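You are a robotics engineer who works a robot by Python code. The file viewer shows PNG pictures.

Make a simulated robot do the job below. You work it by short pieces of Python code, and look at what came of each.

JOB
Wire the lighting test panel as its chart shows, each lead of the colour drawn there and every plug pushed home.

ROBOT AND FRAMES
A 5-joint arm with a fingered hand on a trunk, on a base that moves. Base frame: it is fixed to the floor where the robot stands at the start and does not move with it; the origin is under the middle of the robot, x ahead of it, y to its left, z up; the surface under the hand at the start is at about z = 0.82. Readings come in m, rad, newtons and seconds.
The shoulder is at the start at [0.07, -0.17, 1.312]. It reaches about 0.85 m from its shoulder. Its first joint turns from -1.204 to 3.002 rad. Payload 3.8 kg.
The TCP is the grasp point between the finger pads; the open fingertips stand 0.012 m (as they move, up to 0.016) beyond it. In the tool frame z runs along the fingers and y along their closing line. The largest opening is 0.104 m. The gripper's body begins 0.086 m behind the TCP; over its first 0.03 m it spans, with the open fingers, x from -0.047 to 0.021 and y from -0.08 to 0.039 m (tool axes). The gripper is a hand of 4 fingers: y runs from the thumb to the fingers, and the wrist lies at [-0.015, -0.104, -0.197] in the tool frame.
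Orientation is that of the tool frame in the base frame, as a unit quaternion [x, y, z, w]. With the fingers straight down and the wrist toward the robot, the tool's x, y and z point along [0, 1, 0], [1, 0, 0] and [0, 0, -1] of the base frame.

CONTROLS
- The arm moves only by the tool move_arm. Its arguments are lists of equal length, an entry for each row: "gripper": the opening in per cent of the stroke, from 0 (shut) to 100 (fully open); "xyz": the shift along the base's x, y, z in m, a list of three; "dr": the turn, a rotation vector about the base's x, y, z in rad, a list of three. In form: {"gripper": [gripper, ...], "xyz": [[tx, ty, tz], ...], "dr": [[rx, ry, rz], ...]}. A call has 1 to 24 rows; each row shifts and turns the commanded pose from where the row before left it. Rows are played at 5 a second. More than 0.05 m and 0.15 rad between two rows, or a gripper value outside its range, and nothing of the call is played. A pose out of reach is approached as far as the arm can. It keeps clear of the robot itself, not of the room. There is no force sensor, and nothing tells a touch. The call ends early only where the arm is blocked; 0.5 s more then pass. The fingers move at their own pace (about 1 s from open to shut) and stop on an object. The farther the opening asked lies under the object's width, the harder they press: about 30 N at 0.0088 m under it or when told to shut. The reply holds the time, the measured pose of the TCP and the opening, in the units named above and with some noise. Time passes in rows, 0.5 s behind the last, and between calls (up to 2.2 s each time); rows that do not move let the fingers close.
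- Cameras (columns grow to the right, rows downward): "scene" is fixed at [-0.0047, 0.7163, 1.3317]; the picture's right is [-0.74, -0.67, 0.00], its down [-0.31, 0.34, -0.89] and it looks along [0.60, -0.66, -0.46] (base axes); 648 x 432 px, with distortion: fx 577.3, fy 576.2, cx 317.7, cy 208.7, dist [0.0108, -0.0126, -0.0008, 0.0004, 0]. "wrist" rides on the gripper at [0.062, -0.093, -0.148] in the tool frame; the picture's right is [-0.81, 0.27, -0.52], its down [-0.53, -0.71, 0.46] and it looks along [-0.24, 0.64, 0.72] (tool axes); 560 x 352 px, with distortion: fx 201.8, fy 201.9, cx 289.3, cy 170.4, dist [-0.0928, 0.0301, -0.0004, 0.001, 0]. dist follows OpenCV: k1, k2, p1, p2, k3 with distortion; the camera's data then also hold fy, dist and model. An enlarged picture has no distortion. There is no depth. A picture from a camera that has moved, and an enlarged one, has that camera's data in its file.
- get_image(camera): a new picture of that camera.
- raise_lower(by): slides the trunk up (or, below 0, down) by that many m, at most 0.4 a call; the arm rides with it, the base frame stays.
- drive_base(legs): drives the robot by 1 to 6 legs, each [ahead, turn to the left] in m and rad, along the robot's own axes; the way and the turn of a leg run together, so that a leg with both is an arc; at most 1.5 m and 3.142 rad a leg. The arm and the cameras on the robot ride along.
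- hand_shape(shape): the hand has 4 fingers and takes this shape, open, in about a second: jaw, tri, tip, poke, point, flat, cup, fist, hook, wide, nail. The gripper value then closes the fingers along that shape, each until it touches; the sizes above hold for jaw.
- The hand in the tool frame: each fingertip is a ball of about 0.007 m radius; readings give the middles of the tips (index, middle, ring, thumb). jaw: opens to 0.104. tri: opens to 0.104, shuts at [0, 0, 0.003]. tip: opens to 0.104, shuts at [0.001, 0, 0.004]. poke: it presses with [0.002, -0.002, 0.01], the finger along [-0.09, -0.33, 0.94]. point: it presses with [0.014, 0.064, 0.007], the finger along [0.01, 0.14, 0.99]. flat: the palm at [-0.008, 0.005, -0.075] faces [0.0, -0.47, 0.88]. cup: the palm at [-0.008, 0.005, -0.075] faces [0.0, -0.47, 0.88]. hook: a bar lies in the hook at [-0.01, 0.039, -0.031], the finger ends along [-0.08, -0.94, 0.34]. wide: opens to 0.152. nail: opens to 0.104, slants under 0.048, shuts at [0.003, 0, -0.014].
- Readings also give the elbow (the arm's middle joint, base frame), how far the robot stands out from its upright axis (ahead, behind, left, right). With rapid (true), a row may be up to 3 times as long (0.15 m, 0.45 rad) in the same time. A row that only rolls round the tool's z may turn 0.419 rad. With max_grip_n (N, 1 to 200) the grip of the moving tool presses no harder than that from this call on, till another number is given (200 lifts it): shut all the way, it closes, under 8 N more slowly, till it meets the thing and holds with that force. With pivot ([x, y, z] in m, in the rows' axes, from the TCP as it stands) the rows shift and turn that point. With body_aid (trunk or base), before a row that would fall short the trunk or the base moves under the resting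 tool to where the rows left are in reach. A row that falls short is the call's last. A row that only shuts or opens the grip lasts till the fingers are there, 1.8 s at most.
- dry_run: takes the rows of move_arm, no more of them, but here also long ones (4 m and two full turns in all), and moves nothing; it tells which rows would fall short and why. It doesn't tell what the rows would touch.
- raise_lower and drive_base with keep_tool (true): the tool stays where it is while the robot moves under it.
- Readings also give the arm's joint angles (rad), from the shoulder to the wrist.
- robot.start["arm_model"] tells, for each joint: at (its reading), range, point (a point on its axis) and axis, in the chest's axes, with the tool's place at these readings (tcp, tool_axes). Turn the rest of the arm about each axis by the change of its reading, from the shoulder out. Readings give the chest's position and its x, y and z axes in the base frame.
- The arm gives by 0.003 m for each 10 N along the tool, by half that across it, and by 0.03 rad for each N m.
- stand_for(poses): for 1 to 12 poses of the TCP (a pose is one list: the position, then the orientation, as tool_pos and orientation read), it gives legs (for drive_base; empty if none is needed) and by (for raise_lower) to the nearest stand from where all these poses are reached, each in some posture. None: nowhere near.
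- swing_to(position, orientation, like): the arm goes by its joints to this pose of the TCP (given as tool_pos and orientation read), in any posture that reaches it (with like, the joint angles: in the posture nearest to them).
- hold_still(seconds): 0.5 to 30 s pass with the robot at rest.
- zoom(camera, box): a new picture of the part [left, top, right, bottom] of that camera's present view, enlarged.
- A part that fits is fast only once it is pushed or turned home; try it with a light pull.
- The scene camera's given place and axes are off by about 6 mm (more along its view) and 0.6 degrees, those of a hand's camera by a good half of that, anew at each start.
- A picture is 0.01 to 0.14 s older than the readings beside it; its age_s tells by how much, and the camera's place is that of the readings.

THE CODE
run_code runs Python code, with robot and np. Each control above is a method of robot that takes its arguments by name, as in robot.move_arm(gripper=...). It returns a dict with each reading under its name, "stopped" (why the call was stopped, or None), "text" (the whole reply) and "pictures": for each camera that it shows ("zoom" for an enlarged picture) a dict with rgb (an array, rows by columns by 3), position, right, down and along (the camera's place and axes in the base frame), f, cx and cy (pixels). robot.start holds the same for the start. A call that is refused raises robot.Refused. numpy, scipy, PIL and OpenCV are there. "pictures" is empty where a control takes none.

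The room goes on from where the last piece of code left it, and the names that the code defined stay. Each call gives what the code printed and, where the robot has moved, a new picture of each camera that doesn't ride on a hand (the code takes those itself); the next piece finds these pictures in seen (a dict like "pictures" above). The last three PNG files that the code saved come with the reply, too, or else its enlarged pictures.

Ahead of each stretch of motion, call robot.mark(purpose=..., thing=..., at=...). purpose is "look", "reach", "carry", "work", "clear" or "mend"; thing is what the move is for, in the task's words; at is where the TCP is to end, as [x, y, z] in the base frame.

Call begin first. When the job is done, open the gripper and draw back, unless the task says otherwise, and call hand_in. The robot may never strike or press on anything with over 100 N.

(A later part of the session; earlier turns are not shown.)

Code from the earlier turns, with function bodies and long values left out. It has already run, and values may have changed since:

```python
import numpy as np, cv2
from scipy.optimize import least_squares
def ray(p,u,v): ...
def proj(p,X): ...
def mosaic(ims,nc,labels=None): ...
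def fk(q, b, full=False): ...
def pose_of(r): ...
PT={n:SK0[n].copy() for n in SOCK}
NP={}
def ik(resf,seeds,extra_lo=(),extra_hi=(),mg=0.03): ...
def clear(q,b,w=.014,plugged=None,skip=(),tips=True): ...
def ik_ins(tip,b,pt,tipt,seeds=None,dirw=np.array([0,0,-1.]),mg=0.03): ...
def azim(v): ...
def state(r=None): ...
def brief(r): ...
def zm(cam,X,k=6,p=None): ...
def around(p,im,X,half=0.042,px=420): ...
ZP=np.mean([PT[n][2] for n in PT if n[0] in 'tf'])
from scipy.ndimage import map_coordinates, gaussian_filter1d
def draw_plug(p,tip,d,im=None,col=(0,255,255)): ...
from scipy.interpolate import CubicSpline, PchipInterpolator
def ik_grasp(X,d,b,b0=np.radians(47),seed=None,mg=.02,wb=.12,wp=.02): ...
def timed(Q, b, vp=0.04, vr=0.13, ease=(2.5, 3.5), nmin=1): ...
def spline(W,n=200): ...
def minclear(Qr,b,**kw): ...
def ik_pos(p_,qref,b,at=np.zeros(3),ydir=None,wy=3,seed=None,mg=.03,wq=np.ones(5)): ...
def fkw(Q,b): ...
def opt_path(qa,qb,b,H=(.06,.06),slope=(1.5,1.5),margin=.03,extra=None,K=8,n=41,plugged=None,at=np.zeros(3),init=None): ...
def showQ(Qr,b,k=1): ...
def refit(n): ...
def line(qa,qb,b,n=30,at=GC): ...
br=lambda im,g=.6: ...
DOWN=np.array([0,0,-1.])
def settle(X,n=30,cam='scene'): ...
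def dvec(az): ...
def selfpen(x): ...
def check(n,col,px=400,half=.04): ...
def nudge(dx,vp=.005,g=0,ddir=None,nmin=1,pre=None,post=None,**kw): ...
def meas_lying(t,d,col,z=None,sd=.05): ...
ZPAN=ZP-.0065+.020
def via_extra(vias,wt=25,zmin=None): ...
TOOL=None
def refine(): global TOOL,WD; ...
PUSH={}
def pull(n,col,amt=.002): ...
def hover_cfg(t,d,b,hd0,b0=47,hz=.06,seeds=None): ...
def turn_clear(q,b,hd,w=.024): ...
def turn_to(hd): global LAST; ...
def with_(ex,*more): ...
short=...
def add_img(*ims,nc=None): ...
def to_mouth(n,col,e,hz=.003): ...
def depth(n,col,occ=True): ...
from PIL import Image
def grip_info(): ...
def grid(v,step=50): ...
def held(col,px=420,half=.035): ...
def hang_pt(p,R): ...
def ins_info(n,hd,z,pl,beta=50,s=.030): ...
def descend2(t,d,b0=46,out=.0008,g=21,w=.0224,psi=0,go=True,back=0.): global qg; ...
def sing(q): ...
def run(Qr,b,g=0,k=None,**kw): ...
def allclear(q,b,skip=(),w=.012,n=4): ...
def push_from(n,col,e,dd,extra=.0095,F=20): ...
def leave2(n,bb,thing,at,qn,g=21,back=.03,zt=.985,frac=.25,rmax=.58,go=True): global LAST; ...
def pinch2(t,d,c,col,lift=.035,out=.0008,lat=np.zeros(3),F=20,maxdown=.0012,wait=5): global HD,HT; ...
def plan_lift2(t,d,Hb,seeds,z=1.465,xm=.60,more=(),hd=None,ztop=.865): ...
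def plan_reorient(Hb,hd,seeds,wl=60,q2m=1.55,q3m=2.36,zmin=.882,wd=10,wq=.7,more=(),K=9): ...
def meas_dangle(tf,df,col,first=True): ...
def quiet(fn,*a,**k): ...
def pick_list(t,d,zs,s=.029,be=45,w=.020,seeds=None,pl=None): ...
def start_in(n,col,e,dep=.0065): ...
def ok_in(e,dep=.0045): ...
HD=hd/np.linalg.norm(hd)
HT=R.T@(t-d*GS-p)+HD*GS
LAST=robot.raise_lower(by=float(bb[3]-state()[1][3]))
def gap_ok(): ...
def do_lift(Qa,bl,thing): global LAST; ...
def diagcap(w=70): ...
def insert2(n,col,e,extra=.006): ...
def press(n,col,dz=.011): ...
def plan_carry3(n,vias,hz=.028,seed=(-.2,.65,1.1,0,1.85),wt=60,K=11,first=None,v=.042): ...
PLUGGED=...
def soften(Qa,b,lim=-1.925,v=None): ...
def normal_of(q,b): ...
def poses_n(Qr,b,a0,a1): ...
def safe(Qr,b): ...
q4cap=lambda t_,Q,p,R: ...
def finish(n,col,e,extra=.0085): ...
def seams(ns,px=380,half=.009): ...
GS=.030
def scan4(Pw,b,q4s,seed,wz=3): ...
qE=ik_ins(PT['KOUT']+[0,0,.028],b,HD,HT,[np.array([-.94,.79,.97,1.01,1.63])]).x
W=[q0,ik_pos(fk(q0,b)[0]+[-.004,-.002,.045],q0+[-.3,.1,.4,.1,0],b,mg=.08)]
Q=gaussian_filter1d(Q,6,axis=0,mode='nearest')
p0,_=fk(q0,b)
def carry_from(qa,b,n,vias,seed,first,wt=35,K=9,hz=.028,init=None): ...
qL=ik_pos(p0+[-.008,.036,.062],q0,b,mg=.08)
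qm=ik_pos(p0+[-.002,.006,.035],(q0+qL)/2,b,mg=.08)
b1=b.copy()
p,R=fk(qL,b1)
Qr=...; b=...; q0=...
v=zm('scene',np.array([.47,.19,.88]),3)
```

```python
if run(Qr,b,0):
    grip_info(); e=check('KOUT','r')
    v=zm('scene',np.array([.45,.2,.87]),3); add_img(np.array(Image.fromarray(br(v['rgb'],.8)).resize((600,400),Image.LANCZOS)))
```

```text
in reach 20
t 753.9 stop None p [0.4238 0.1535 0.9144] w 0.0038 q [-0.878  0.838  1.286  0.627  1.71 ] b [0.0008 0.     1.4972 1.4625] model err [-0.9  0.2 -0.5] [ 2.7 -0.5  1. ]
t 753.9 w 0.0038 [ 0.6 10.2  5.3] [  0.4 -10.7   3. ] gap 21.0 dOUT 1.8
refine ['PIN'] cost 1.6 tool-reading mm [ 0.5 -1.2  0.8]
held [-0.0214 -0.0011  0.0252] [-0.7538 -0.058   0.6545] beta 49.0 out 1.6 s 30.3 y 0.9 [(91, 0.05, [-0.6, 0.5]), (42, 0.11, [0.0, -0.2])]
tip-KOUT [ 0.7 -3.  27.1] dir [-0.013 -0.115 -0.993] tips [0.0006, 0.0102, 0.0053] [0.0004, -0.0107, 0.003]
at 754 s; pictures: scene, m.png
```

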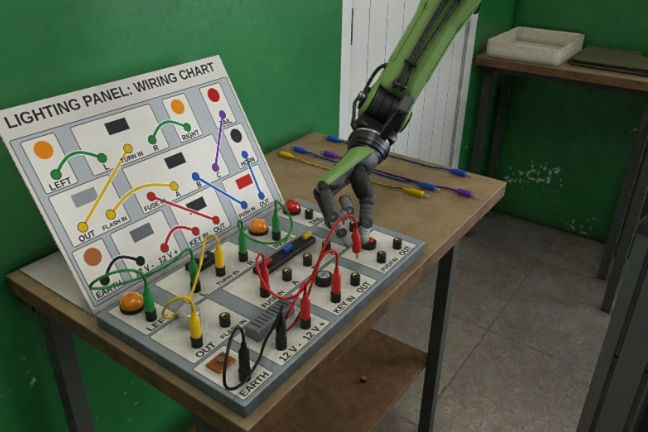

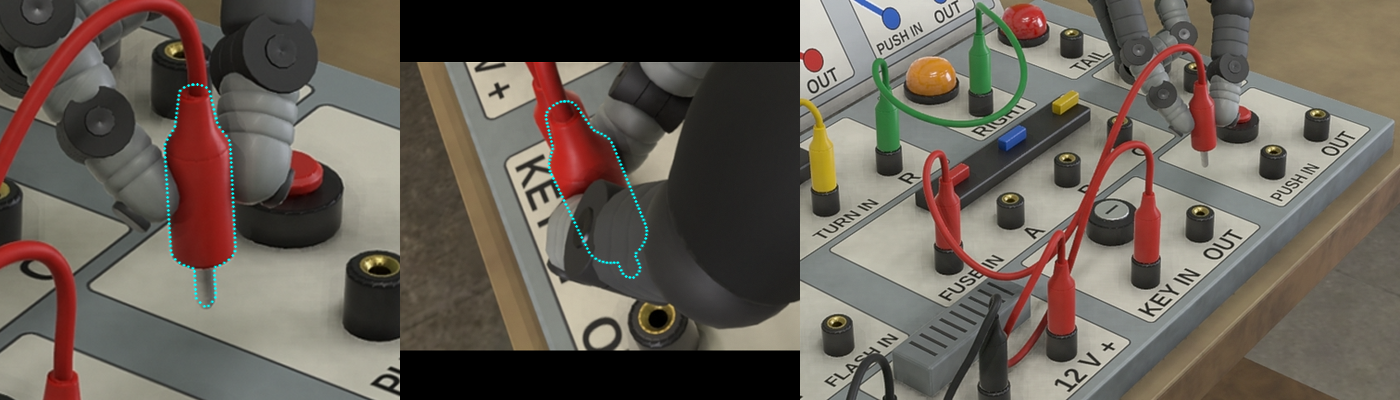

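```python
def insert3(n,col,e,extra=.0095):
    e=to_mouth(n,col,e,hz=.0025); ims=[np.array(Image.open('m.png'))[:,:380]]; dd=TOOL[1]@HD; dp=None
    if np.hypot(*e[:2])<.0026 and np.hypot(*dd[:2])<.06:
        e=start_in(n,col,e,dep=.007); ims.append(np.array(Image.open('m.png'))[:,:380])
        if ok_in(e,.0036) and gap_ok():
            dp=push_from(n,col,e,TOOL[1]@HD,extra=extra); ims.append(np.array(Image.open('m.png')))
            if .0125<dp<.0132 and gap_ok():
                k=PUSH[n]; z0=LAST['tool_pos'][2]; nudge(np.array([0,0,-(k+.003)]),vp=.005); v,dp=depth(n,col); PUSH[n]=k+.003-(z0-LAST['tool_pos'][2]); grip_info()
            if dp>.0129: dp=pull(n,col); grip_info()
            ims.append(seams([n],380))
        else: print('NOT IN')
    else: print('NOT STARTED')
    Image.fromarray(mosaic(ims,len(ims))).save('m.png'); return e,dp
```

```text
at 754 s; pictures: none, as the robot has not moved
```

```python
def insert3(n,col,e,extra=.0092):
    e=to_mouth(n,col,e,hz=.0025); ims=[np.array(Image.open('m.png'))[:,:380]]; dd=TOOL[1]@HD; dp=None
    if np.hypot(*e[:2])<.0026 and np.hypot(*dd[:2])<.06:
        e=start_in(n,col,e,dep=.007); ims.append(np.array(Image.open('m.png'))[:,:380])
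        if ok_in(e,.0036) and gap_ok():
            dp=push_from(n,col,e,TOOL[1]@HD,extra=extra); ims.append(np.array(Image.open('m.png')))
            if .0125<dp<.0132 and gap_ok():
                z0=LAST['tool_pos'][2]; nudge(np.array([0,0,-.0025]),vp=.005); v,dp=depth(n,col); PUSH[n]+=.0025-(z0-LAST['tool_pos'][2]); grip_info()
            if dp>.0129: dp=pull(n,col); grip_info()
            ims.append(seams([n],380))
        else: print('NOT IN')
    else: print('NOT STARTED')
    Image.fromarray(mosaic(ims,len(ims))).save('m.png'); return e,dp
e,dp=insert3('KOUT','r',e,extra=.0088); print(e,dp)
```

```text
t 755.3 stop None p [0.4218 0.1528 0.8919] w 0.0042 q [-0.757  0.7    1.107  0.764  1.618] b [ 0.0005 -0.0002  1.4972  1.4625] model err [ 0.5 -0.4  1. ] [-1.7 -1.  -1.2]
refine ['PIN'] cost 0.9 tool-reading mm [-0.1 -0.8 -1. ]
held [-0.0221  0.0012  0.0251] [-0.7615  0.021   0.6478] beta 49.6 out 1.8 s 30.1 y 0.6 [(95, 0.11, [-0.2, 0.2]), (37, 0.12, [0.0, -0.1])]
tip-KOUT [0.3 1.7 2.8] dir [ 0.049  0.051 -0.997] tips [0.0006, 0.0102, 0.0053] [-0.0014, -0.0103, 0.0032]
NOT STARTED
[0.0003 0.0017 0.0028] None
at 756 s; pictures: scene, m.png
```

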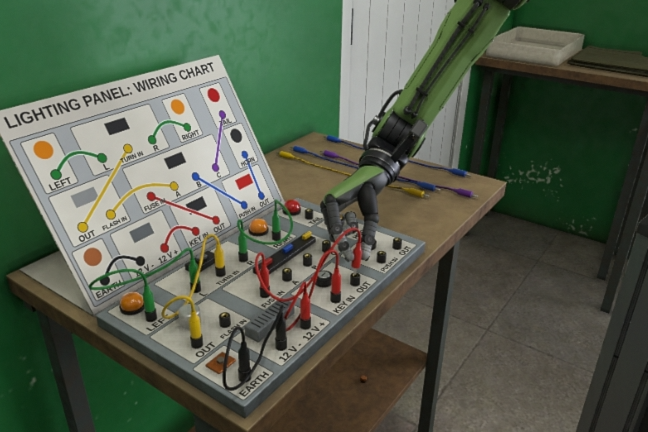

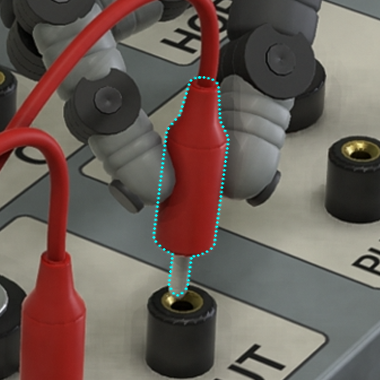

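```python
e=start_in('KOUT','r',e,dep=.0068)
```

```text
t 757.0 stop None p [0.4222 0.1534 0.8825] w 0.0032 q [-0.749  0.684  1.098  0.726  1.663] b [ 0.0003 -0.0003  1.4971  1.4625] model err [-0.6  2.3  0.2] [-0.9 -1.7  0.6]
t 757.0 w 0.0032 [1.9 9.5 5. ] [ -1.4 -10.3   3.2] gap 20.2 dOUT 3.5
refine ['PIN'] cost 1.3 tool-reading mm [ 1.4 -2.7  0.2]
held [-0.0224 -0.      0.0247] [-0.767  -0.0093  0.6415] beta 50.1 out 1.2 s 30.6 y 0.7 [(74, 0.09, [-0.5, 0.1]), (50, 0.16, [-0.0, -0.1])]
tip-KOUT [ 1.3 -1.7 -5.4] dir [ 0.007 -0.012 -1.   ] tips [0.0019, 0.0095, 0.005] [-0.0014, -0.0103, 0.0032]
at 757 s; pictures: scene, m.png
```

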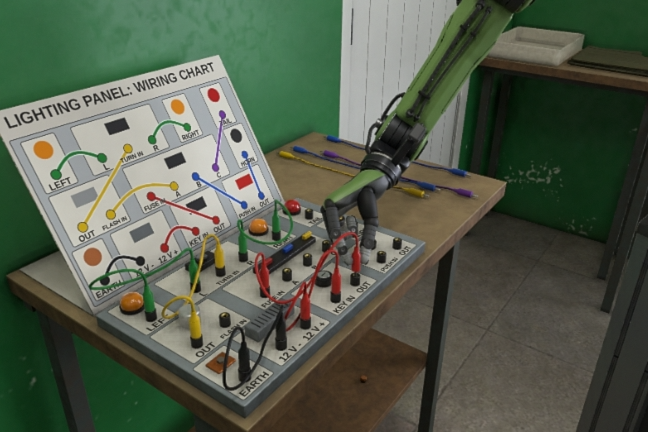

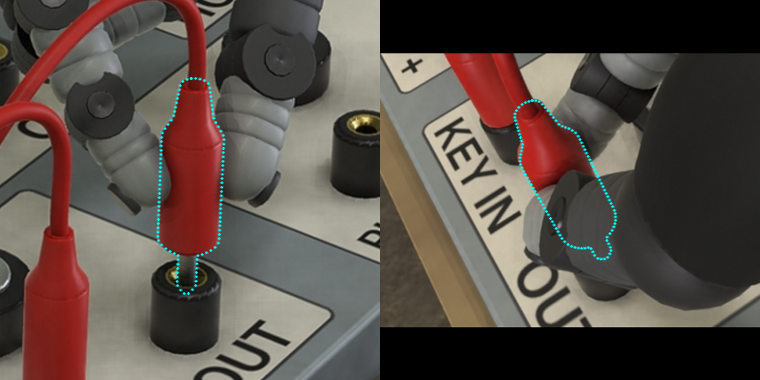

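```python
def finish(n,col,e,extra=.0088):
    dp=push_from(n,col,e,TOOL[1]@HD,extra=extra); ims=[np.array(Image.open('m.png'))]
    if .0125<dp<.0132 and gap_ok():
        z0=LAST['tool_pos'][2]; nudge(np.array([0,0,-.0025]),vp=.005); v,dp=depth(n,col); PUSH[n]+=.0025-(z0-LAST['tool_pos'][2]); grip_info()
    if dp>.0129: dp=pull(n,col); grip_info()
    ims.append(seams([n],380)); Image.fromarray(mosaic(ims,2)).save('m.png'); return dp
dp=finish('KOUT','r',e,.009)
```

```text
t 758.8 stop None p [0.4235 0.1515 0.8697] w 0.0032 q [-0.7    0.641  1.026  0.745  1.653] b [-0.0025 -0.0022  1.497   1.4633] model err [1.9 1.6 0.2] [3.6 0.1 2.9]
KOUT depth mm 13.36 lean [ 0.022 -0.026] [(105, 0.15, [-0.0, -0.0])]
hand moved 12.9 of 17.0
t 758.8 w 0.0032 [ 2.4 11.   5.1] [ 2.7 -9.9  3.2] gap 21.0 dOUT 1.2
t 760.0 stop None p [0.4217 0.1515 0.8724] w 0.0028 q [-0.721  0.653  1.061  0.728  1.649] b [ 0.001  -0.0007  1.4974  1.4615] model err [-0.7  0.5  1. ] [-1.2  1.8 -1.4]
KOUT depth mm 13.34 lean [ 0.024 -0.023] [(103, 0.15, [-0.0, -0.0])]
t 760.0 w 0.0028 [ 2.4 11.   5.1] [-0.1 -9.9  3. ] gap 21.2 dOUT 3.2
at 760 s; pictures: scene, m.png
```

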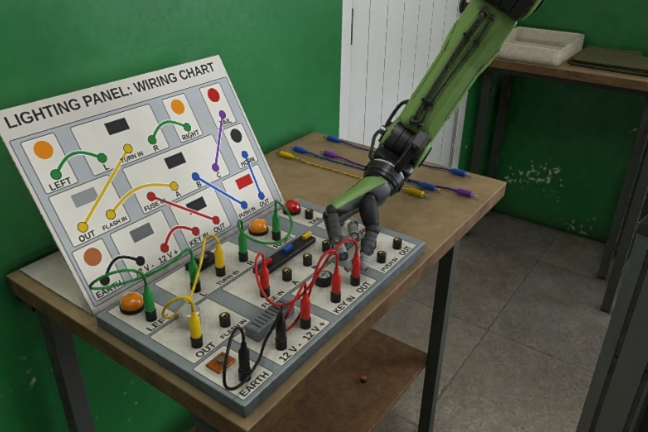

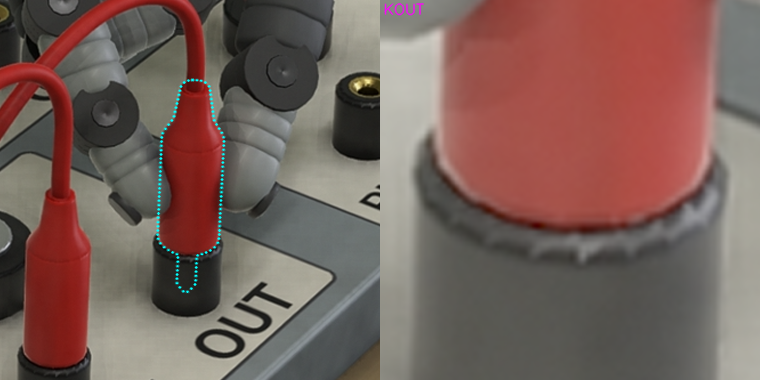

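```python
PLUGGED.add('KOUT'); q0,b=state()
old=set(PLUGGED); PLUGGED.add('A')
for gp in ((.462,.125),(.467,.120),(.470,.128)):
    for az in (245,258,270):
        dd=dvec(az); tt=np.r_[gp,.8463]+dd*.03
        o=quiet(pick_list,tt,dd,[1.463],s=.03,be=45,w=.0205,seeds={'pos':[np.r_[-.25,.52,1.23,-1.78,1.51,1.64,0,np.radians(45)]]})[0]
        print(gp,az,'hd %.2f'%o[1][5],[c[:2] for c in allclear(o[1][:5],o[2],['panel','table'],.0205,4)])
print('FLASH',[(hd,ins_info('FLASH',hd,1.463,PLUGGED,50)) for hd in (1.2,1.3,1.4,1.5,1.6,1.7)])
PLUGGED.clear(); PLUGGED|=old
print('A',[(hd,ins_info('A',hd,1.463,PLUGGED,50)) for hd in (.7,.8,.9,1.1,1.3,1.5)])
```

```text
(0.462, 0.125) 245 hd 1.54 [(0.0089, 'C'), (0.009, 'KOUT'), (0.0119, 'A'), (0.0127, 'key')]
(0.462, 0.125) 258 hd 1.65 [(0.0019, 'KOUT'), (0.0046, 'VM'), (0.0103, 'B'), (0.0129, 'C')]
(0.462, 0.125) 270 hd 1.76 [(-0.006, 'KOUT'), (0.0096, 'B'), (0.0104, 'A'), (0.0117, 'KIN')]
(0.467, 0.12) 245 hd 1.53 [(0.0023, 'C'), (0.0145, 'KOUT'), (0.015, 'A'), (0.0152, 'key')]
(0.467, 0.12) 258 hd 1.64 [(0.0059, 'C'), (0.0062, 'KOUT'), (0.0074, 'VM'), (0.0086, 'VP')]
(0.467, 0.12) 270 hd 1.75 [(-0.002, 'KOUT'), (0.0096, 'B'), (0.0108, 'C'), (0.0128, 'A')]
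(0.47, 0.128) 245 hd 1.54 [(0.004, 'C'), (0.0094, 'A'), (0.0096, 'key'), (0.0118, 'key2')]
(0.47, 0.128) 258 hd 1.64 [(0.0026, 'VM'), (0.0072, 'B'), (0.009, 'A'), (0.0093, 'C')]
(0.47, 0.128) 270 hd 1.75 [(0.0023, 'KOUT'), (0.0045, 'B'), (0.0053, 'A'), (0.0132, 'C')]
FLASH [(1.2, '102:5FUSE'), (1.3, '107:6FUSE'), (1.4, '113:11FUSE'), (1.5, '119:12A'), (1.6, '127:10TURN'), (1.7, '133:10L')]
A [(0.7, '83:13B'), (0.8, '86:14B'), (0.9, '89:13fuses'), (1.1, '100:11fuses'), (1.3, '114:11fuses'), (1.5, '129:11RIGHT')]
at 760 s; pictures: none, as the robot has not moved
```

```python
v=refit('y2'); t,d=NP['y2']; Image.fromarray(around(v,draw_plug(v,t,d,br(v['rgb'],.8)),t-d*.026,.07,500)).save('m.png')
q0,b=state()
for z in (1.42,1.40,1.385,1.37):
    bz=b.copy(); bz[3]=z; print(z); qg,qh,bb=hover_cfg(t,d,bz,.85,b0=44,hz=.055,seeds=[np.array([.4,.55,.5,-1.85,1.5,.9,.77,0])])
```

```text
y2 [ 0.5109 -0.1872  0.8261] 186.7 [(122, 0.07, [0.0, 0.0])]
1.42
grasp 2.6 [ 0.535  0.609  0.127 -1.498  1.546  0.863] [53.  -0.2] (0.0742, 'chart', [0.066, -0.103, -0.16])
hover [ 0.569  0.659  0.186 -1.731  1.397] [-0.2 10.1 -1.4]
1.4
grasp 0.8 [ 0.55   0.634  0.126 -1.571  1.488  0.877] [49.1 -0.1] (0.0673, 'chart', [0.066, -0.103, -0.16])
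hover [ 0.57   0.684  0.202 -1.806  1.344] [-0.1  9.7 -1.6]
1.385
grasp 0.2 [ 0.557  0.654  0.126 -1.624  1.446  0.889] [46.2 -0.1] (0.063, 'chart', [0.066, -0.103, -0.16])
hover [ 0.568  0.704  0.215 -1.86   1.304] [-0.   9.4 -1.7]
1.37
grasp 0.0 [ 0.514  0.644  0.286 -1.763  1.417  0.857] [44. -0.] (0.06, 'chart', [0.066, -0.103, -0.16])
hover [ 0.556  0.698  0.313 -1.957  1.273] [ 1.   9.  -2.4]
at 760 s; pictures: m.png
```

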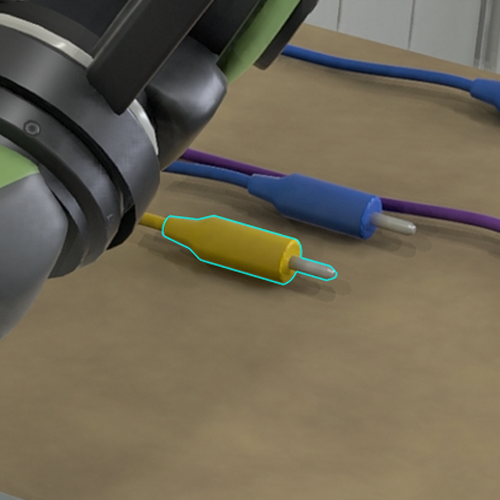

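```python
def go_table(sock,thing,t,d,z,zt=.975,hz=.052):
    global qg,LAST
    q0,b=state(); bz=b.copy(); bz[3]=z
    qg,qh,bb=hover_cfg(t,d,bz,.85,b0=44,hz=hz,seeds=[np.array([.4,.55,.5,-1.85,1.5,.9,.77,0])])
    bh=bb.copy(); bh[3]=b[3]
    if not quiet(leave2,sock,bh,thing,t-d*GS,qh,zt=zt): print('leave refused'); return False
    q0,b=state(); bz=b.copy(); bz[3]=z
    o=ik_grasp(t-d*GS+[0,0,.002],d,bz,np.radians(44),seed=qg,mg=.04); qg=o.x[:5]; pg,Rg=fk(qg,bz); qh=ik_pos(pg+[0,0,hz],qg,bz,ydir=Rg[:,1],wy=4,mg=.07); print('grasp',o.x.round(3))
    Q=opt_path(q0,qh,b,H=(0,0),slope=(0,0),margin=.07,extra=with_(short,lambda t,Q,p,R:np.r_[selfpen(Q)*60,np.maximum(0,.90-p[:,2])*60])); Qr=timed(Q,b,.045,.145,(2,3)); mc=minclear(Qr,b,w=.024); showQ(Qr,b,4); print(len(Qr),mc)
    if not(mc[2][0]>.02 and len(Qr)<34 and run(Qr,b,21)): return False
    LAST=robot.raise_lower(by=float(z-state()[1][3])); brief(LAST); return True
if go_table('KOUT','second yellow lead',t,d,1.377):
    refine(); t,d=meas_lying(t,d,'y',z=ZP); print(t,d); add_img(seams(['KOUT'],380)); depth('KOUT','r',False)
```

```text
grasp 0.0 [ 0.56   0.665  0.127 -1.652  1.423  0.896] [44.7 -0. ] (0.0609, 'chart', [0.066, -0.103, -0.16])
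hover [ 0.566  0.712  0.216 -1.875  1.29 ] [-0.   8.8 -1.6]
grasp [ 0.553  0.662  0.151 -1.663  1.425  0.784 -0.   ]
[[ 0.447 -0.134  0.974 -0.953  1.034  1.229  0.927  1.694]
 [ 0.539 -0.099  0.949 -0.924  1.208  1.481  0.239  1.59 ]
 [ 0.597 -0.107  0.933 -0.72   1.049  1.639 -0.529  1.469]
 [ 0.623 -0.133  0.933 -0.396  0.845  1.586 -1.185  1.363]
 [ 0.626 -0.158  0.947 -0.02   0.742  1.27  -1.658  1.287]
 [ 0.596 -0.176  0.965  0.346  0.714  0.714 -1.894  1.263]
 [ 0.543 -0.184  0.967  0.559  0.709  0.239 -1.885  1.293]]
26 (21, 26, (0.0798, 'chart', [0.066, -0.103, -0.16]))
in reach 28
t 768.9 stop None p [ 0.6215 -0.1341  0.9337] w 0.0211 q [-0.403  0.846  1.588 -1.178  1.368] b [-0.0001 -0.0002  0.8893  1.4614] model err [ 0.3 -0.8  1.8] [ 1.8 -1.7 -1.8]
t 771.9 stop None p [ 0.5421 -0.1836  0.9671] w 0.0211 q [ 0.555  0.707  0.244 -1.885  1.292] b [ 0.     -0.0002  0.8893  1.4614] model err [-1.   0.2  0.9] [ 2.5  1.5 -0.1]
t 773.4 stop None p [ 0.5438 -0.1846  0.8843] w 0.0211 q [ 0.559  0.709  0.239 -1.887  1.292] b [-0.0002 -0.0002  0.8892  1.3775] model err [ 0.9 -0.7  0.7] [-0.5  0.  -2.2]
refine [] cost 0.4 tool-reading mm [-0.1 -1.  -0.8]
lying [ 0.5114 -0.1873  0.8261] az -175.5 el 1.3 moved [ 0.5 -0.1  0. ] [(120, 0.07, [-0.0, 0.0]), (62, 0.16, [0.7, -0.2])]
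[ 0.5114 -0.1873  0.8261] [-0.9967 -0.0782  0.0223]
KOUT depth mm 13.24 lean [ 0.03  -0.024] [(125, 0.14, [0.0, -0.0])]
at 773 s; pictures: scene, m.png
```

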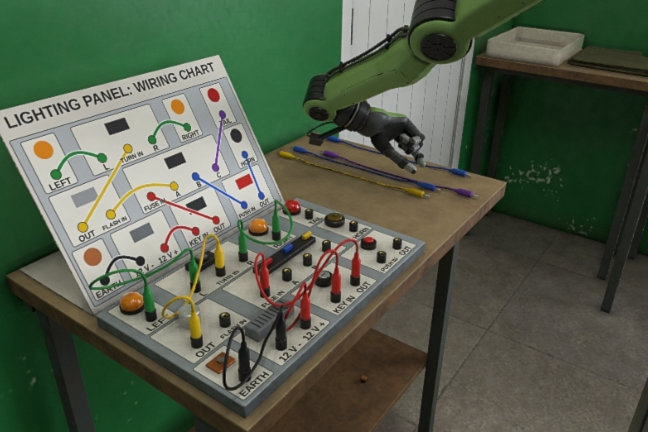

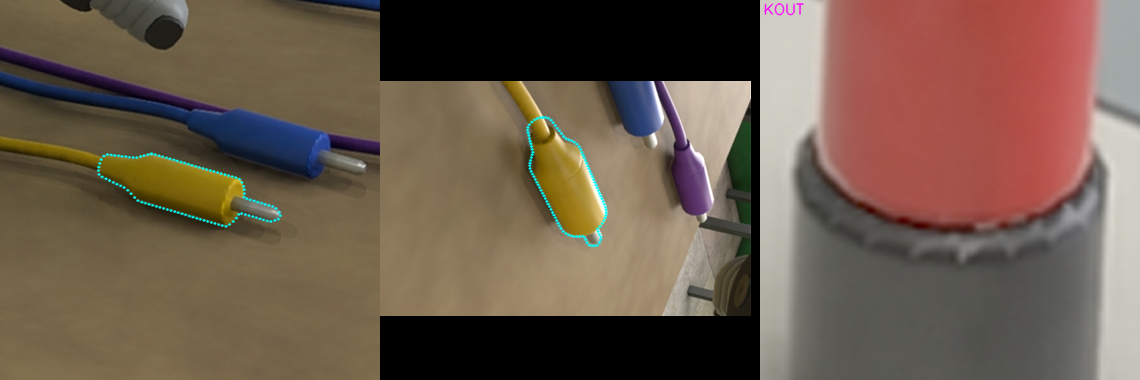

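```python
t=(t+NP['y2'][0])/2; d=dvec(186.0)
c=descend2(t,d,44,out=.0012,g=21,psi=0)
```

```text
grasp 0.02 [ 0.567  0.663  0.125 -1.645  1.437] [45.5 -0. ]
every row is in reach [(0.0637, 'chart'), (0.063, 'chart'), (0.0626, 'chart'), (0.0625, 'chart')]
t 775.0 stop None p [ 0.5436 -0.1843  0.83  ] w 0.0211 q [ 0.557  0.661  0.143 -1.656  1.438] b [-0.0009 -0.0006  0.8892  1.3771] model err [ 0.8 -0.5  0.2] [ 1.5 -2.9  0. ]
refine [] cost 0.1 tool-reading mm [ 0.7  0.2 -0.2]
plug - GC: along 0.6 y -0.1 out 1.0 dir in tool [-0.714 -0.004  0.7  ] w 0.0211 [[-0.0001, 0.0191, 0.0038], [-0.0008, -0.019, 0.0032]]
at 775 s; pictures: scene, m.png
```

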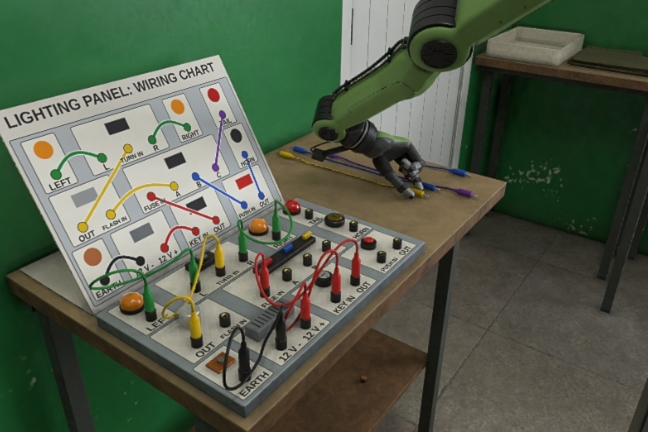

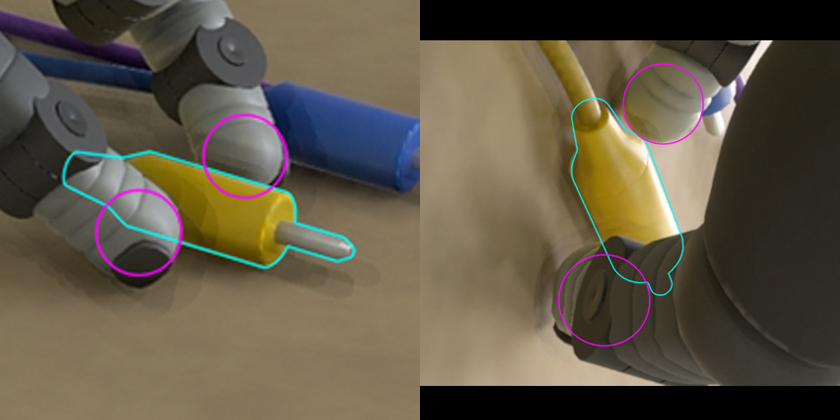

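```python
V=pinch2(t,d,c,'y',lift=.03,out=.0008,lat=np.array([.004,0,0]),F=20,wait=6)
Hb=np.array([.462,.075,.885])
Qa,Qb,bl=plan_lift2(t,d,Hb,[[-.77,1.7,1.61,.72,2.05]],xm=.60,hd=None,more=[diagcap(),q4cap])
```

```text
t 776.9 stop None p [ 0.5436 -0.1843  0.8316] w 0.0 q [ 0.55   0.661  0.157 -1.665  1.442] b [-0.001  -0.0005  0.8895  1.377 ] model err [ 0.3 -0.4  1.4] [-1.4  0.5  0.6]
t 776.9 w 0.0000 [-0.1 12.1  5.8] [-1.  -9.2  2.9] gap 21.5 dOUT 2.7
t 778.3 stop None p [ 0.5474 -0.184   0.8586] w 0.0 q [ 0.607  0.693  0.11  -1.73   1.426] b [ 0.0002 -0.0006  0.8892  1.3792] model err [ 1.5 -0.2  0.7] [-0.2 -0.8 -1.5]
t 778.3 w 0.0000 [0.5 9.6 4.8] [  0.1 -11.8   3. ] gap 21.5 dOUT 1.6
refine [] cost 0.3 tool-reading mm [-0.7  0.4  0.2]
held [-0.0199 -0.0001  0.0266] [-0.6945  0.0169  0.7193] beta 44.0 out 1.2 s 30.3 y 0.5 [(51, 0.04, [-0.0, 0.3]), (44, 0.16, [0.1, -0.1])]
   out_GC 1.6
end 0.0 [0.509 0.086 1.151] [-0.79  1.75  1.65  0.73  2.05] d [-0.  0. -1.] y [ 0.37  0.93 -0.02] (0.2452, 'chart')
top [ 0.656 -0.208  1.21 ] [-0.73  1.51  1.98 -1.96  1.16] d [ 0.03 -0.91  0.42] y [0.94 0.15 0.29] (0.2615, 'chart')
hang at top [ 0.662  -0.1693  0.8642]
[[ 0.55 -0.18  0.94  0.6  -0.18  0.61  0.61  0.69  0.11 -1.73  1.43 -1.   -0.06  0.01]
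 [ 0.56 -0.19  0.96  0.61 -0.18  0.62  0.44  0.7   0.44 -1.85  1.19 -0.95 -0.3   0.11]
 [ 0.58 -0.21  0.99  0.61 -0.18  0.65  0.18  0.76  0.93 -1.95  0.9  -0.75 -0.63  0.18]
 [ 0.59 -0.22  1.04  0.61 -0.18  0.7  -0.1   0.86  1.41 -1.98  0.75 -0.44 -0.87  0.22]
 [ 0.58 -0.22  1.1   0.58 -0.18  0.76 -0.43  1.05  1.85 -1.98  0.76 -0.09 -0.95  0.31]
 [ 0.6  -0.22  1.16  0.59 -0.18  0.81 -0.72  1.35  2.07 -1.97  0.95  0.12 -0.89  0.43]
 [ 0.65 -0.21  1.21  0.66 -0.17  0.86 -0.73  1.49  1.99 -1.96  1.14  0.04 -0.9   0.43]] 20 (3, 20, (0.0914, 'chart', [0.066, -0.103, -0.16]))
[[ 0.66 -0.21  1.21  0.66 -0.17  0.86 -0.73  1.51  1.98 -1.96  1.16  0.03 -0.91  0.42]
 [ 0.65 -0.16  1.22  0.64 -0.12  0.87 -0.7   1.54  2.12 -1.91  0.92  0.28 -0.84  0.47]
 [ 0.64 -0.06  1.23  0.61 -0.03  0.89 -0.57  1.55  2.3  -1.72  0.67  0.63 -0.67  0.39]
 [ 0.62  0.03  1.22  0.58  0.05  0.88 -0.51  1.54  2.36 -1.38  0.71  0.86 -0.49  0.17]
 [ 0.6   0.11  1.21  0.55  0.13  0.88 -0.49  1.55  2.34 -0.99  0.91  0.95 -0.29 -0.12]
 [ 0.58  0.16  1.19  0.53  0.17  0.88 -0.48  1.52  2.18 -0.54  1.18  0.89 -0.09 -0.44]
 [ 0.57  0.17  1.18  0.51  0.17  0.88 -0.48  1.43  2.   -0.11  1.44  0.69  0.1  -0.72]
 [ 0.55  0.16  1.17  0.49  0.15  0.88 -0.5   1.32  1.82  0.28  1.7   0.38  0.29 -0.88]
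 [ 0.52  0.11  1.16  0.47  0.09  0.88 -0.64  1.46  1.7   0.61  1.96  0.06  0.25 -0.97]
 [ 0.51  0.09  1.15  0.46  0.08  0.88 -0.78  1.73  1.65  0.72  2.04  0.    0.02 -1.  ]] 29 (8, 29, (0.2326, 'chart', [0.001, 0.014, 0.004]))
at 778 s; pictures: scene, m.png
```

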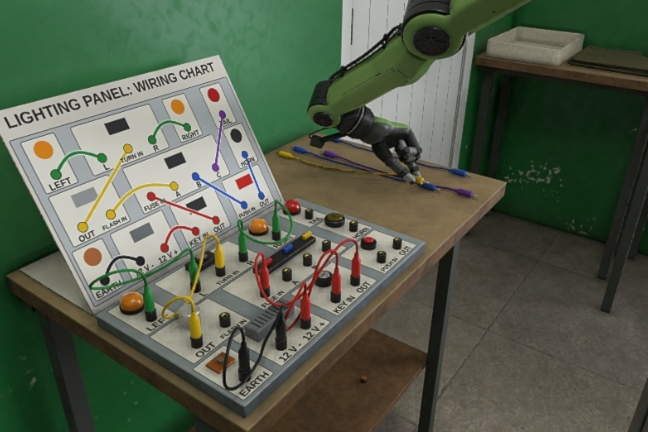

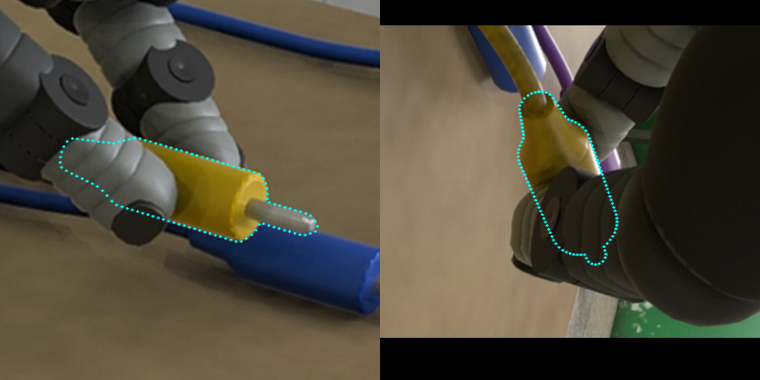

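```python
print(ins_info('A',.889,1.483,PLUGGED,50),ins_info('A',.889,1.483,PLUGGED,55))
def diagcap2(w=90):
    def ex(t_,Q,p,R):
        H=hang_pt(p,R); cap=np.interp(H[:,1],[0,.06,.11,.17],[.63,.585,.53,.49]); return np.r_[np.maximum(0,H[:,0]-cap)*w,np.maximum(0,H[:,1]-.12)*w]
    return ex
Qa,Qb,bl=plan_lift2(t,d,Hb,[[-.77,1.7,1.61,.72,2.05]],z=1.483,xm=.60,hd=None,more=[diagcap2(),q4cap])
```

```text
89:14fuses 88:10B
end 0.0 [0.509 0.082 1.151] [-0.8   1.69  1.66  0.65  2.05] d [-0. -0. -1.] y [ 0.45  0.89 -0.02] (0.2464, 'chart')
top [ 0.638 -0.211  1.21 ] [-0.8   1.5   2.02 -1.96  1.21] d [ 0.07 -0.91  0.41] y [0.95 0.17 0.26] (0.2767, 'chart')
hang at top [ 0.6414 -0.172   0.8644]
[[ 0.55 -0.18  0.96  0.6  -0.18  0.63  0.61  0.69  0.11 -1.73  1.43 -1.   -0.06  0.01]
 [ 0.56 -0.19  0.98  0.61 -0.18  0.64  0.42  0.7   0.46 -1.86  1.19 -0.95 -0.3   0.11]
 [ 0.58 -0.21  1.01  0.61 -0.18  0.67  0.15  0.76  0.98 -1.96  0.91 -0.74 -0.65  0.17]
 [ 0.59 -0.22  1.06  0.61 -0.18  0.72 -0.16  0.88  1.49 -1.98  0.82 -0.43 -0.88  0.19]
 [ 0.59 -0.22  1.13  0.59 -0.18  0.79 -0.53  1.13  1.93 -1.97  0.93 -0.09 -0.96  0.27]
 [ 0.62 -0.22  1.19  0.62 -0.18  0.85 -0.77  1.43  2.05 -1.96  1.14  0.07 -0.92  0.4 ]] 18 (2, 18, (0.0988, 'chart', [0.066, -0.103, -0.16]))
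[[ 0.64 -0.21  1.21  0.64 -0.17  0.86 -0.8   1.5   2.02 -1.96  1.21  0.07 -0.91  0.41]
 [ 0.64 -0.16  1.22  0.63 -0.12  0.87 -0.74  1.54  2.13 -1.88  0.94  0.32 -0.83  0.46]
 [ 0.64 -0.08  1.23  0.61 -0.05  0.89 -0.63  1.55  2.26 -1.67  0.58  0.68 -0.59  0.44]
 [ 0.63  0.01  1.22  0.59  0.02  0.88 -0.56  1.53  2.32 -1.34  0.33  0.91 -0.26  0.34]
 [ 0.59  0.09  1.22  0.55  0.08  0.88 -0.54  1.53  2.37 -1.    0.21  0.96  0.1   0.25]
 [ 0.56  0.16  1.21  0.52  0.14  0.87 -0.54  1.56  2.24 -0.46  0.34  0.93  0.35  0.07]
 [ 0.56  0.17  1.19  0.51  0.14  0.87 -0.55  1.56  1.99  0.11  0.63  0.85  0.49 -0.19]
 [ 0.55  0.14  1.19  0.5   0.12  0.88 -0.54  1.51  1.78  0.53  0.96  0.7   0.54 -0.47]
 [ 0.54  0.12  1.18  0.49  0.1   0.89 -0.55  1.41  1.68  0.68  1.31  0.51  0.48 -0.71]
 [ 0.52  0.11  1.17  0.47  0.08  0.88 -0.61  1.38  1.66  0.68  1.68  0.25  0.36 -0.9 ]
 [ 0.51  0.08  1.15  0.46  0.07  0.88 -0.76  1.61  1.66  0.65  2.    0.02  0.08 -1.  ]] 33 (8, 33, (0.2298, 'chart', [0.001, 0.014, 0.004]))
at 778 s; pictures: none, as the robot has not moved
```

```python
q5cap=lambda t_,Q,p,R:np.maximum(0,.72+np.maximum(0,Q[:,3]+1.5)*.55-Q[:,4])*30
Qa,Qb,bl=plan_lift2(t,d,Hb,[[-.77,1.7,1.61,.72,2.05]],z=1.483,xm=.60,hd=None,more=[diagcap(),q4cap,q5cap,lambda t_,Q,p,R:np.maximum(0,hang_pt(p,R)[:,1]-.11)*25])
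```

```text
end 0.0 [0.509 0.082 1.151] [-0.8   1.69  1.66  0.65  2.05] d [-0. -0. -1.] y [ 0.45  0.89 -0.02] (0.2464, 'chart')
top [ 0.638 -0.211  1.21 ] [-0.8   1.5   2.02 -1.96  1.21] d [ 0.07 -0.91  0.41] y [0.95 0.17 0.26] (0.2767, 'chart')
hang at top [ 0.6414 -0.172   0.8644]
[[ 0.55 -0.18  0.96  0.6  -0.18  0.63  0.61  0.69  0.11 -1.73  1.43 -1.   -0.06  0.01]
 [ 0.56 -0.19  0.98  0.61 -0.18  0.64  0.42  0.7   0.46 -1.86  1.19 -0.95 -0.3   0.11]
 [ 0.58 -0.21  1.01  0.61 -0.18  0.67  0.15  0.76  0.98 -1.96  0.91 -0.74 -0.65  0.17]
 [ 0.59 -0.22  1.06  0.61 -0.18  0.72 -0.16  0.88  1.49 -1.98  0.82 -0.43 -0.88  0.19]
 [ 0.59 -0.22  1.13  0.59 -0.18  0.79 -0.53  1.13  1.93 -1.97  0.93 -0.09 -0.96  0.27]
 [ 0.62 -0.22  1.19  0.62 -0.18  0.85 -0.77  1.43  2.05 -1.96  1.14  0.07 -0.92  0.4 ]] 18 (2, 18, (0.0988, 'chart', [0.066, -0.103, -0.16]))
[[ 0.64 -0.21  1.21  0.64 -0.17  0.86 -0.8   1.5   2.02 -1.96  1.21  0.07 -0.91  0.41]
 [ 0.64 -0.15  1.22  0.63 -0.11  0.88 -0.73  1.55  2.15 -1.88  0.98  0.33 -0.84  0.43]
 [ 0.63 -0.05  1.23  0.6  -0.02  0.89 -0.6   1.53  2.31 -1.67  0.82  0.64 -0.72  0.27]
 [ 0.61  0.03  1.21  0.57  0.06  0.88 -0.56  1.53  2.36 -1.34  0.88  0.84 -0.54  0.03]
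 [ 0.6   0.11  1.2   0.55  0.13  0.88 -0.54  1.55  2.27 -0.9   1.09  0.91 -0.32 -0.27]
 [ 0.59  0.15  1.18  0.53  0.16  0.88 -0.54  1.55  2.06 -0.36  1.35  0.8  -0.09 -0.59]
 [ 0.57  0.14  1.17  0.52  0.14  0.88 -0.58  1.51  1.84  0.14  1.63  0.53  0.1  -0.84]
 [ 0.53  0.11  1.16  0.48  0.1   0.88 -0.65  1.47  1.71  0.49  1.89  0.17  0.18 -0.97]
 [ 0.51  0.08  1.15  0.46  0.08  0.88 -0.79  1.67  1.67  0.64  2.04  0.    0.01 -1.  ]] 26 (18, 26, (0.2354, 'chart', [-0.028, 0.025, -0.037]))
at 778 s; pictures: none, as the robot has not moved
```

```python
vG=zm('scene',np.array([.575,.18,.875]),6); im=grid(vG,50) ; im=im if isinstance(im,np.ndarray) else np.array(im)
Image.fromarray(im).save('m.png'); print(im.shape, vG['rgb'].shape)
```

```text
(654, 972, 3) (436, 648, 3)
at 778 s; pictures: m.png
```

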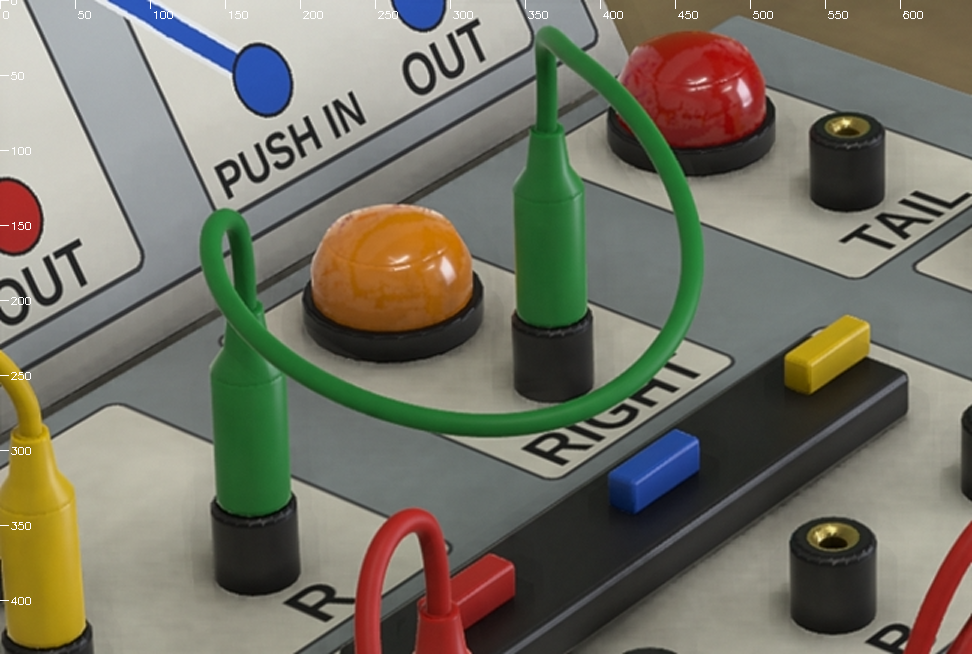

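```python
def loop_fit(v,px,A,B,L=.26,inits=(-.06,),n=40,sc_=1.5):
    P_=np.array(px,float)/sc_; s=np.r_[0,np.cumsum(np.linalg.norm(np.diff(P_,axis=0),axis=1))]; Pd=CubicSpline(s,P_)(np.linspace(0,s[-1],400))
    out=[]
    for dd in inits:
        U=Pd[np.linspace(0,399,n).round().astype(int)]; rays=np.array([ray(v,*u)[1] for u in U]); o_=v['position']; f=np.linspace(0,1,n)
        r0=np.linalg.norm(A-o_)*(1-f)+np.linalg.norm(B-o_)*f+dd*np.sin(np.pi*f); X0=o_+rays*r0[:,None]
        from scipy.spatial import cKDTree; T=cKDTree(Pd)
        def res(x):
            X=np.r_[[A],x.reshape(-1,3),[B]]; D=np.diff(X,axis=0); l=np.linalg.norm(D,axis=1); u=proj(v,X); _,j=T.query(u); tg=np.gradient(Pd,axis=0)[j]; tg/=np.linalg.norm(tg,axis=1)[:,None]
            Tn=np.r_[[[0,0,1.]],D/l[:,None],[[0,0,-1.]]]
            return np.r_[((u-Pd[j])*tg[:,::-1]*[1,-1]).sum(1)*.3,(l-L/(n-1))*4000,np.diff(Tn,axis=0).ravel()*3,np.maximum(0,ZPAN+.002-X[:,2])*1000]
        sx=np.r_[0,np.cumsum(np.linalg.norm(np.diff(X0,axis=0),axis=1))]; X0=np.stack([np.interp(np.linspace(0,sx[-1],n),sx,X0[:,k]) for k in range(3)],1)
        o=least_squares(res,X0[1:-1].ravel(),max_nfev=60); X=np.r_[[A],o.x.reshape(-1,3),[B]]; print(dd,round(o.cost,1)); out.append(X)
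    return out
GL=loop_fit(vG,[(243,305),(240,250),(236,222),(222,217),(210,245),(220,290),(250,330),(300,372),(370,402),(450,421),(520,424),(590,408),(650,365),(685,305),(692,245),(678,180),(645,118),(600,72),(565,42),(547,35),(546,70),(547,128)],PT['R']+[0,0,.039],PT['RIGHT']+[0,0,.039],L=.258,inits=(-.04,-.08))
for X in GL: print(X[::3].round(3).tolist())
```

```text
-0.04 8.4
-0.08 8.4
[[0.587, 0.224, 0.894], [0.583, 0.228, 0.912], [0.572, 0.242, 0.919], [0.555, 0.25, 0.914], [0.538, 0.245, 0.906], [0.524, 0.232, 0.9], [0.516, 0.214, 0.897], [0.516, 0.195, 0.901], [0.525, 0.179, 0.908], [0.54, 0.169, 0.917], [0.558, 0.163, 0.922], [0.577, 0.158, 0.922], [0.591, 0.149, 0.912], [0.596, 0.144, 0.894]]
[[0.587, 0.224, 0.894], [0.583, 0.228, 0.912], [0.572, 0.242, 0.919], [0.555, 0.25, 0.914], [0.538, 0.245, 0.906], [0.524, 0.232, 0.9], [0.516, 0.214, 0.897], [0.516, 0.195, 0.901], [0.525, 0.179, 0.909], [0.54, 0.169, 0.917], [0.558, 0.163, 0.922], [0.577, 0.158, 0.922], [0.591, 0.149, 0.912], [0.596, 0.144, 0.894]]
at 778 s; pictures: none, as the robot has not moved
```

```python
Qa2=soften(Qa,bl)
if do_lift(Qa2,bl,'second yellow lead to socket A'):
    ycap2=lambda t_,Q,p,R:np.maximum(0,hang_pt(p,R)[:,1]-.10)*40
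    for q2m in (1.68,1.8):
        Qb,b=plan_reorient(Hb,None,[[-.77,1.7,1.61,.72,2.05]],wl=8,wd=5,wq=1.2,q2m=q2m,q3m=2.38,more=[diagcap(),q4cap,q5cap,ycap2]); print(safe(Qb,b) is not None, min(sing(q)[0] for q in Qb)); globals()['Qb%d'%(q2m*100)]=Qb
v=zm('scene',np.array([.64,-.2,.9]),2.5); Image.fromarray(br(v['rgb'],.8)).resize((810,540),Image.LANCZOS).save('m.png')
```

```text
in reach 18
t 780.1 stop None p [ 0.5471 -0.1839  0.9594] w 0.0 q [ 0.609  0.693  0.11  -1.731  1.426] b [ 0.0013 -0.0004  0.8893  1.4828] model err [-0.4 -1.1 -2.5] [-1.4 -0.3 -1. ]
in reach 18
t 784.0 stop None p [ 0.644  -0.203   1.2059] w 0.0 q [-0.777  1.501  2.023 -1.93   1.182] b [ 0.0007 -0.0004  0.8894  1.4797] model err [ 0.   0.3 -0.4] [-2.2 -1.5 -0. ]
t 784.0 w 0.0000 [-0.2 10.6  6. ] [  0.3 -10.    2.8] gap 20.9 dOUT 2.0
end 0.0 [0.509 0.082 1.151] [-0.8   1.7   1.66  0.66  2.05] d [-0. -0. -1.] y [ 0.43  0.9  -0.02] (0.246, 'chart')
[[ 0.64 -0.2   1.21  0.65 -0.16  0.86 -0.78  1.5   2.02 -1.93  1.18  0.09 -0.91  0.4 ]
 [ 0.64 -0.14  1.22  0.62 -0.1   0.88 -0.76  1.58  2.19 -1.88  1.03  0.36 -0.84  0.41]
 [ 0.62 -0.04  1.22  0.59 -0.01  0.88 -0.71  1.66  2.35 -1.65  0.91  0.7  -0.65  0.3 ]
 [ 0.6   0.05  1.22  0.56  0.07  0.88 -0.63  1.68  2.38 -1.29  0.94  0.9  -0.44  0.06]
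 [ 0.6   0.12  1.2   0.55  0.14  0.88 -0.58  1.68  2.23 -0.78  1.14  0.93 -0.23 -0.27]
 [ 0.6   0.14  1.18  0.54  0.15  0.88 -0.6   1.69  1.98 -0.2   1.43  0.79 -0.05 -0.61]
 [ 0.58  0.12  1.17  0.53  0.12  0.88 -0.66  1.71  1.73  0.33  1.73  0.48  0.05 -0.88]
 [ 0.53  0.09  1.15  0.48  0.08  0.88 -0.78  1.71  1.65  0.62  1.98  0.11  0.01 -0.99]
 [ 0.51  0.08  1.15  0.46  0.07  0.89 -0.8   1.7   1.66  0.66  2.05 -0.   -0.   -1.  ]] 25 (18, 25, (0.2254, 'chart', [-0.028, 0.025, -0.037]))
in reach with normal offset 1 [1, 2, 3] 2
True 0.0077
end 0.0 [0.509 0.082 1.151] [-0.8   1.7   1.66  0.66  2.05] d [-0. -0. -1.] y [ 0.43  0.9  -0.02] (0.246, 'chart')
[[ 0.64 -0.2   1.21  0.65 -0.16  0.86 -0.78  1.5   2.02 -1.93  1.18  0.09 -0.91  0.4 ]
 [ 0.64 -0.14  1.22  0.62 -0.11  0.87 -0.79  1.6   2.18 -1.89  1.04  0.35 -0.83  0.44]
 [ 0.63 -0.05  1.23  0.6  -0.02  0.88 -0.77  1.73  2.33 -1.68  0.91  0.7  -0.61  0.38]
 [ 0.61  0.04  1.22  0.57  0.06  0.88 -0.7   1.79  2.38 -1.35  0.91  0.9  -0.39  0.18]
 [ 0.6   0.11  1.2   0.55  0.13  0.88 -0.63  1.8   2.27 -0.87  1.09  0.97 -0.21 -0.13]
 [ 0.6   0.14  1.18  0.54  0.15  0.88 -0.63  1.79  2.04 -0.33  1.36  0.87 -0.08 -0.49]
 [ 0.59  0.13  1.17  0.53  0.13  0.88 -0.66  1.77  1.8   0.18  1.64  0.6   0.02 -0.8 ]
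 [ 0.55  0.09  1.16  0.5   0.09  0.88 -0.76  1.74  1.65  0.56  1.9   0.23  0.01 -0.97]
 [ 0.51  0.08  1.15  0.46  0.08  0.89 -0.8   1.7   1.66  0.66  2.04  0.01  0.   -1.  ]] 26 (19, 26, (0.2276, 'chart', [-0.028, 0.025, -0.037]))
in reach with normal offset 1 [-1] -1
True 0.0137
at 788 s; pictures: scene, m.png
```

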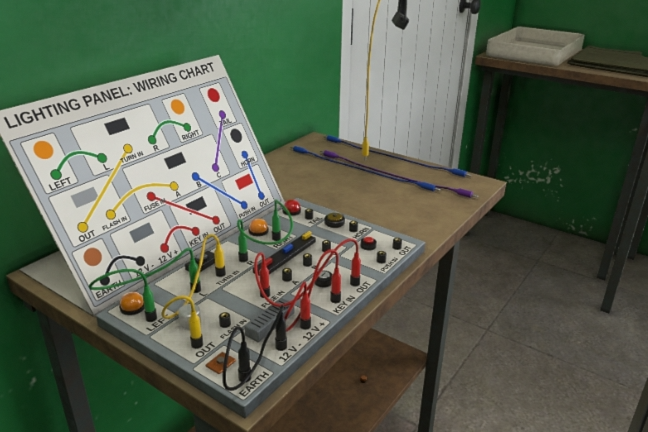

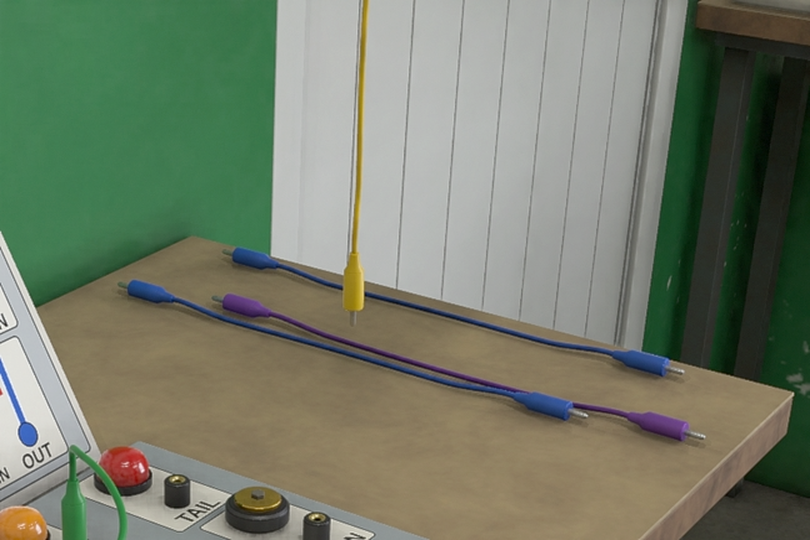

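```python
robot.mark(purpose='carry',thing='second yellow lead to socket A',at=[.51,.08,1.15])
turn_to(.765)
Qb,b=plan_reorient(Hb,None,[[-.77,1.7,1.61,.72,2.05]],wl=8,wd=5,wq=1.2,q3m=2.38,more=[diagcap(),q4cap,q5cap,ycap2])
pp,Rr,_=fkw(Qb,b); print('y max',hang_pt(pp,Rr)[:,1].max())
if gap_ok() and hang_pt(pp,Rr)[:,1].max()<.115 and run(Qb,b,0):
    grip_info(); Hh=hang_pt(*pose_of(LAST)); print(Hh, settle(Hh+[0,0,.026],12))
    tf,df=meas_dangle(Hh,DOWN,'y',True); im1=np.array(Image.open('m.png')); held('y',400); add_img(im1)
```

```text
t 789.7 stop None p [ 0.6137 -0.283   1.2052] w 0.0 q [-0.782  1.499  2.021 -1.923  1.187] b [-0.0005 -0.0011  0.7661  1.4816] model err [ 1.3 -0.6 -0.4] [ 1.4  0.1 -1.8]
end 0.2 [0.508 0.064 1.151] [-0.75  1.65  1.87  0.28  2.18] d [-0.01 -0.02 -1.  ] y [ 0.72  0.69 -0.03] (0.2594, 'chart')
[[ 0.61 -0.28  1.21  0.62 -0.24  0.86 -0.78  1.5   2.02 -1.92  1.19 -0.02 -0.92  0.4 ]
 [ 0.62 -0.22  1.22  0.62 -0.17  0.88 -0.72  1.54  2.17 -1.9   1.2   0.13 -0.95  0.28]
 [ 0.61 -0.12  1.21  0.6  -0.08  0.88 -0.64  1.55  2.32 -1.69  1.29  0.37 -0.93 -0.01]
 [ 0.61 -0.04  1.2   0.58  0.01  0.88 -0.59  1.55  2.34 -1.36  1.44  0.55 -0.77 -0.32]
 [ 0.6   0.04  1.18  0.56  0.07  0.88 -0.58  1.55  2.25 -0.92  1.63  0.6  -0.5  -0.62]
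 [ 0.57  0.08  1.17  0.52  0.1   0.88 -0.6   1.55  2.1  -0.4   1.84  0.46 -0.2  -0.86]
 [ 0.53  0.07  1.15  0.48  0.09  0.88 -0.7   1.61  1.93  0.1   2.09  0.15 -0.03 -0.99]
 [ 0.51  0.06  1.15  0.46  0.07  0.89 -0.75  1.65  1.87  0.28  2.18 -0.01 -0.02 -1.  ]] 22 (12, 22, (0.2402, 'chart', [0.001, 0.014, 0.004]))
y max 0.10182813240204779
in reach 22
t 797.0 stop None p [0.5081 0.0658 1.1519] w 0.0 q [-0.745  1.646  1.88   0.272  2.182] b [ 0.0012 -0.0007  0.766   1.4823] model err [-0.9 -0.2 -0.9] [-0.4 -1.2  0.2]
t 797.0 w 0.0000 [-0.2 10.6  6. ] [  0.5 -10.    4.8] gap 20.6 dOUT 0.4
[0.4615 0.0767 0.8855] -1
refine ['HORN', 'C', 'PIN', 'POUT', 'A'] cost 0.5 tool-reading mm [ 0.2 -0.2  0.5]
dangling [0.4726 0.0953 0.8828] [ 0.041  0.02  -0.999] tilt 2.6 [(120, 0.11, [-0.0, -0.0]), (125, 0.1, [-0.0, 0.0])]
refine ['HORN', 'C', 'POUT', 'B', 'A'] cost 0.6 tool-reading mm [ 0.2 -0.2  0.6]
held [-0.0228  0.001   0.0258] [-0.7542  0.0009  0.6567] beta 49.0 out 0.3 s 30.7 y 0.7 [(66, 0.1, [-0.7, -0.0]), (58, 0.12, [-0.0, -0.0])]
   out_GC 1.7
at 800 s; pictures: scene, m.png
```

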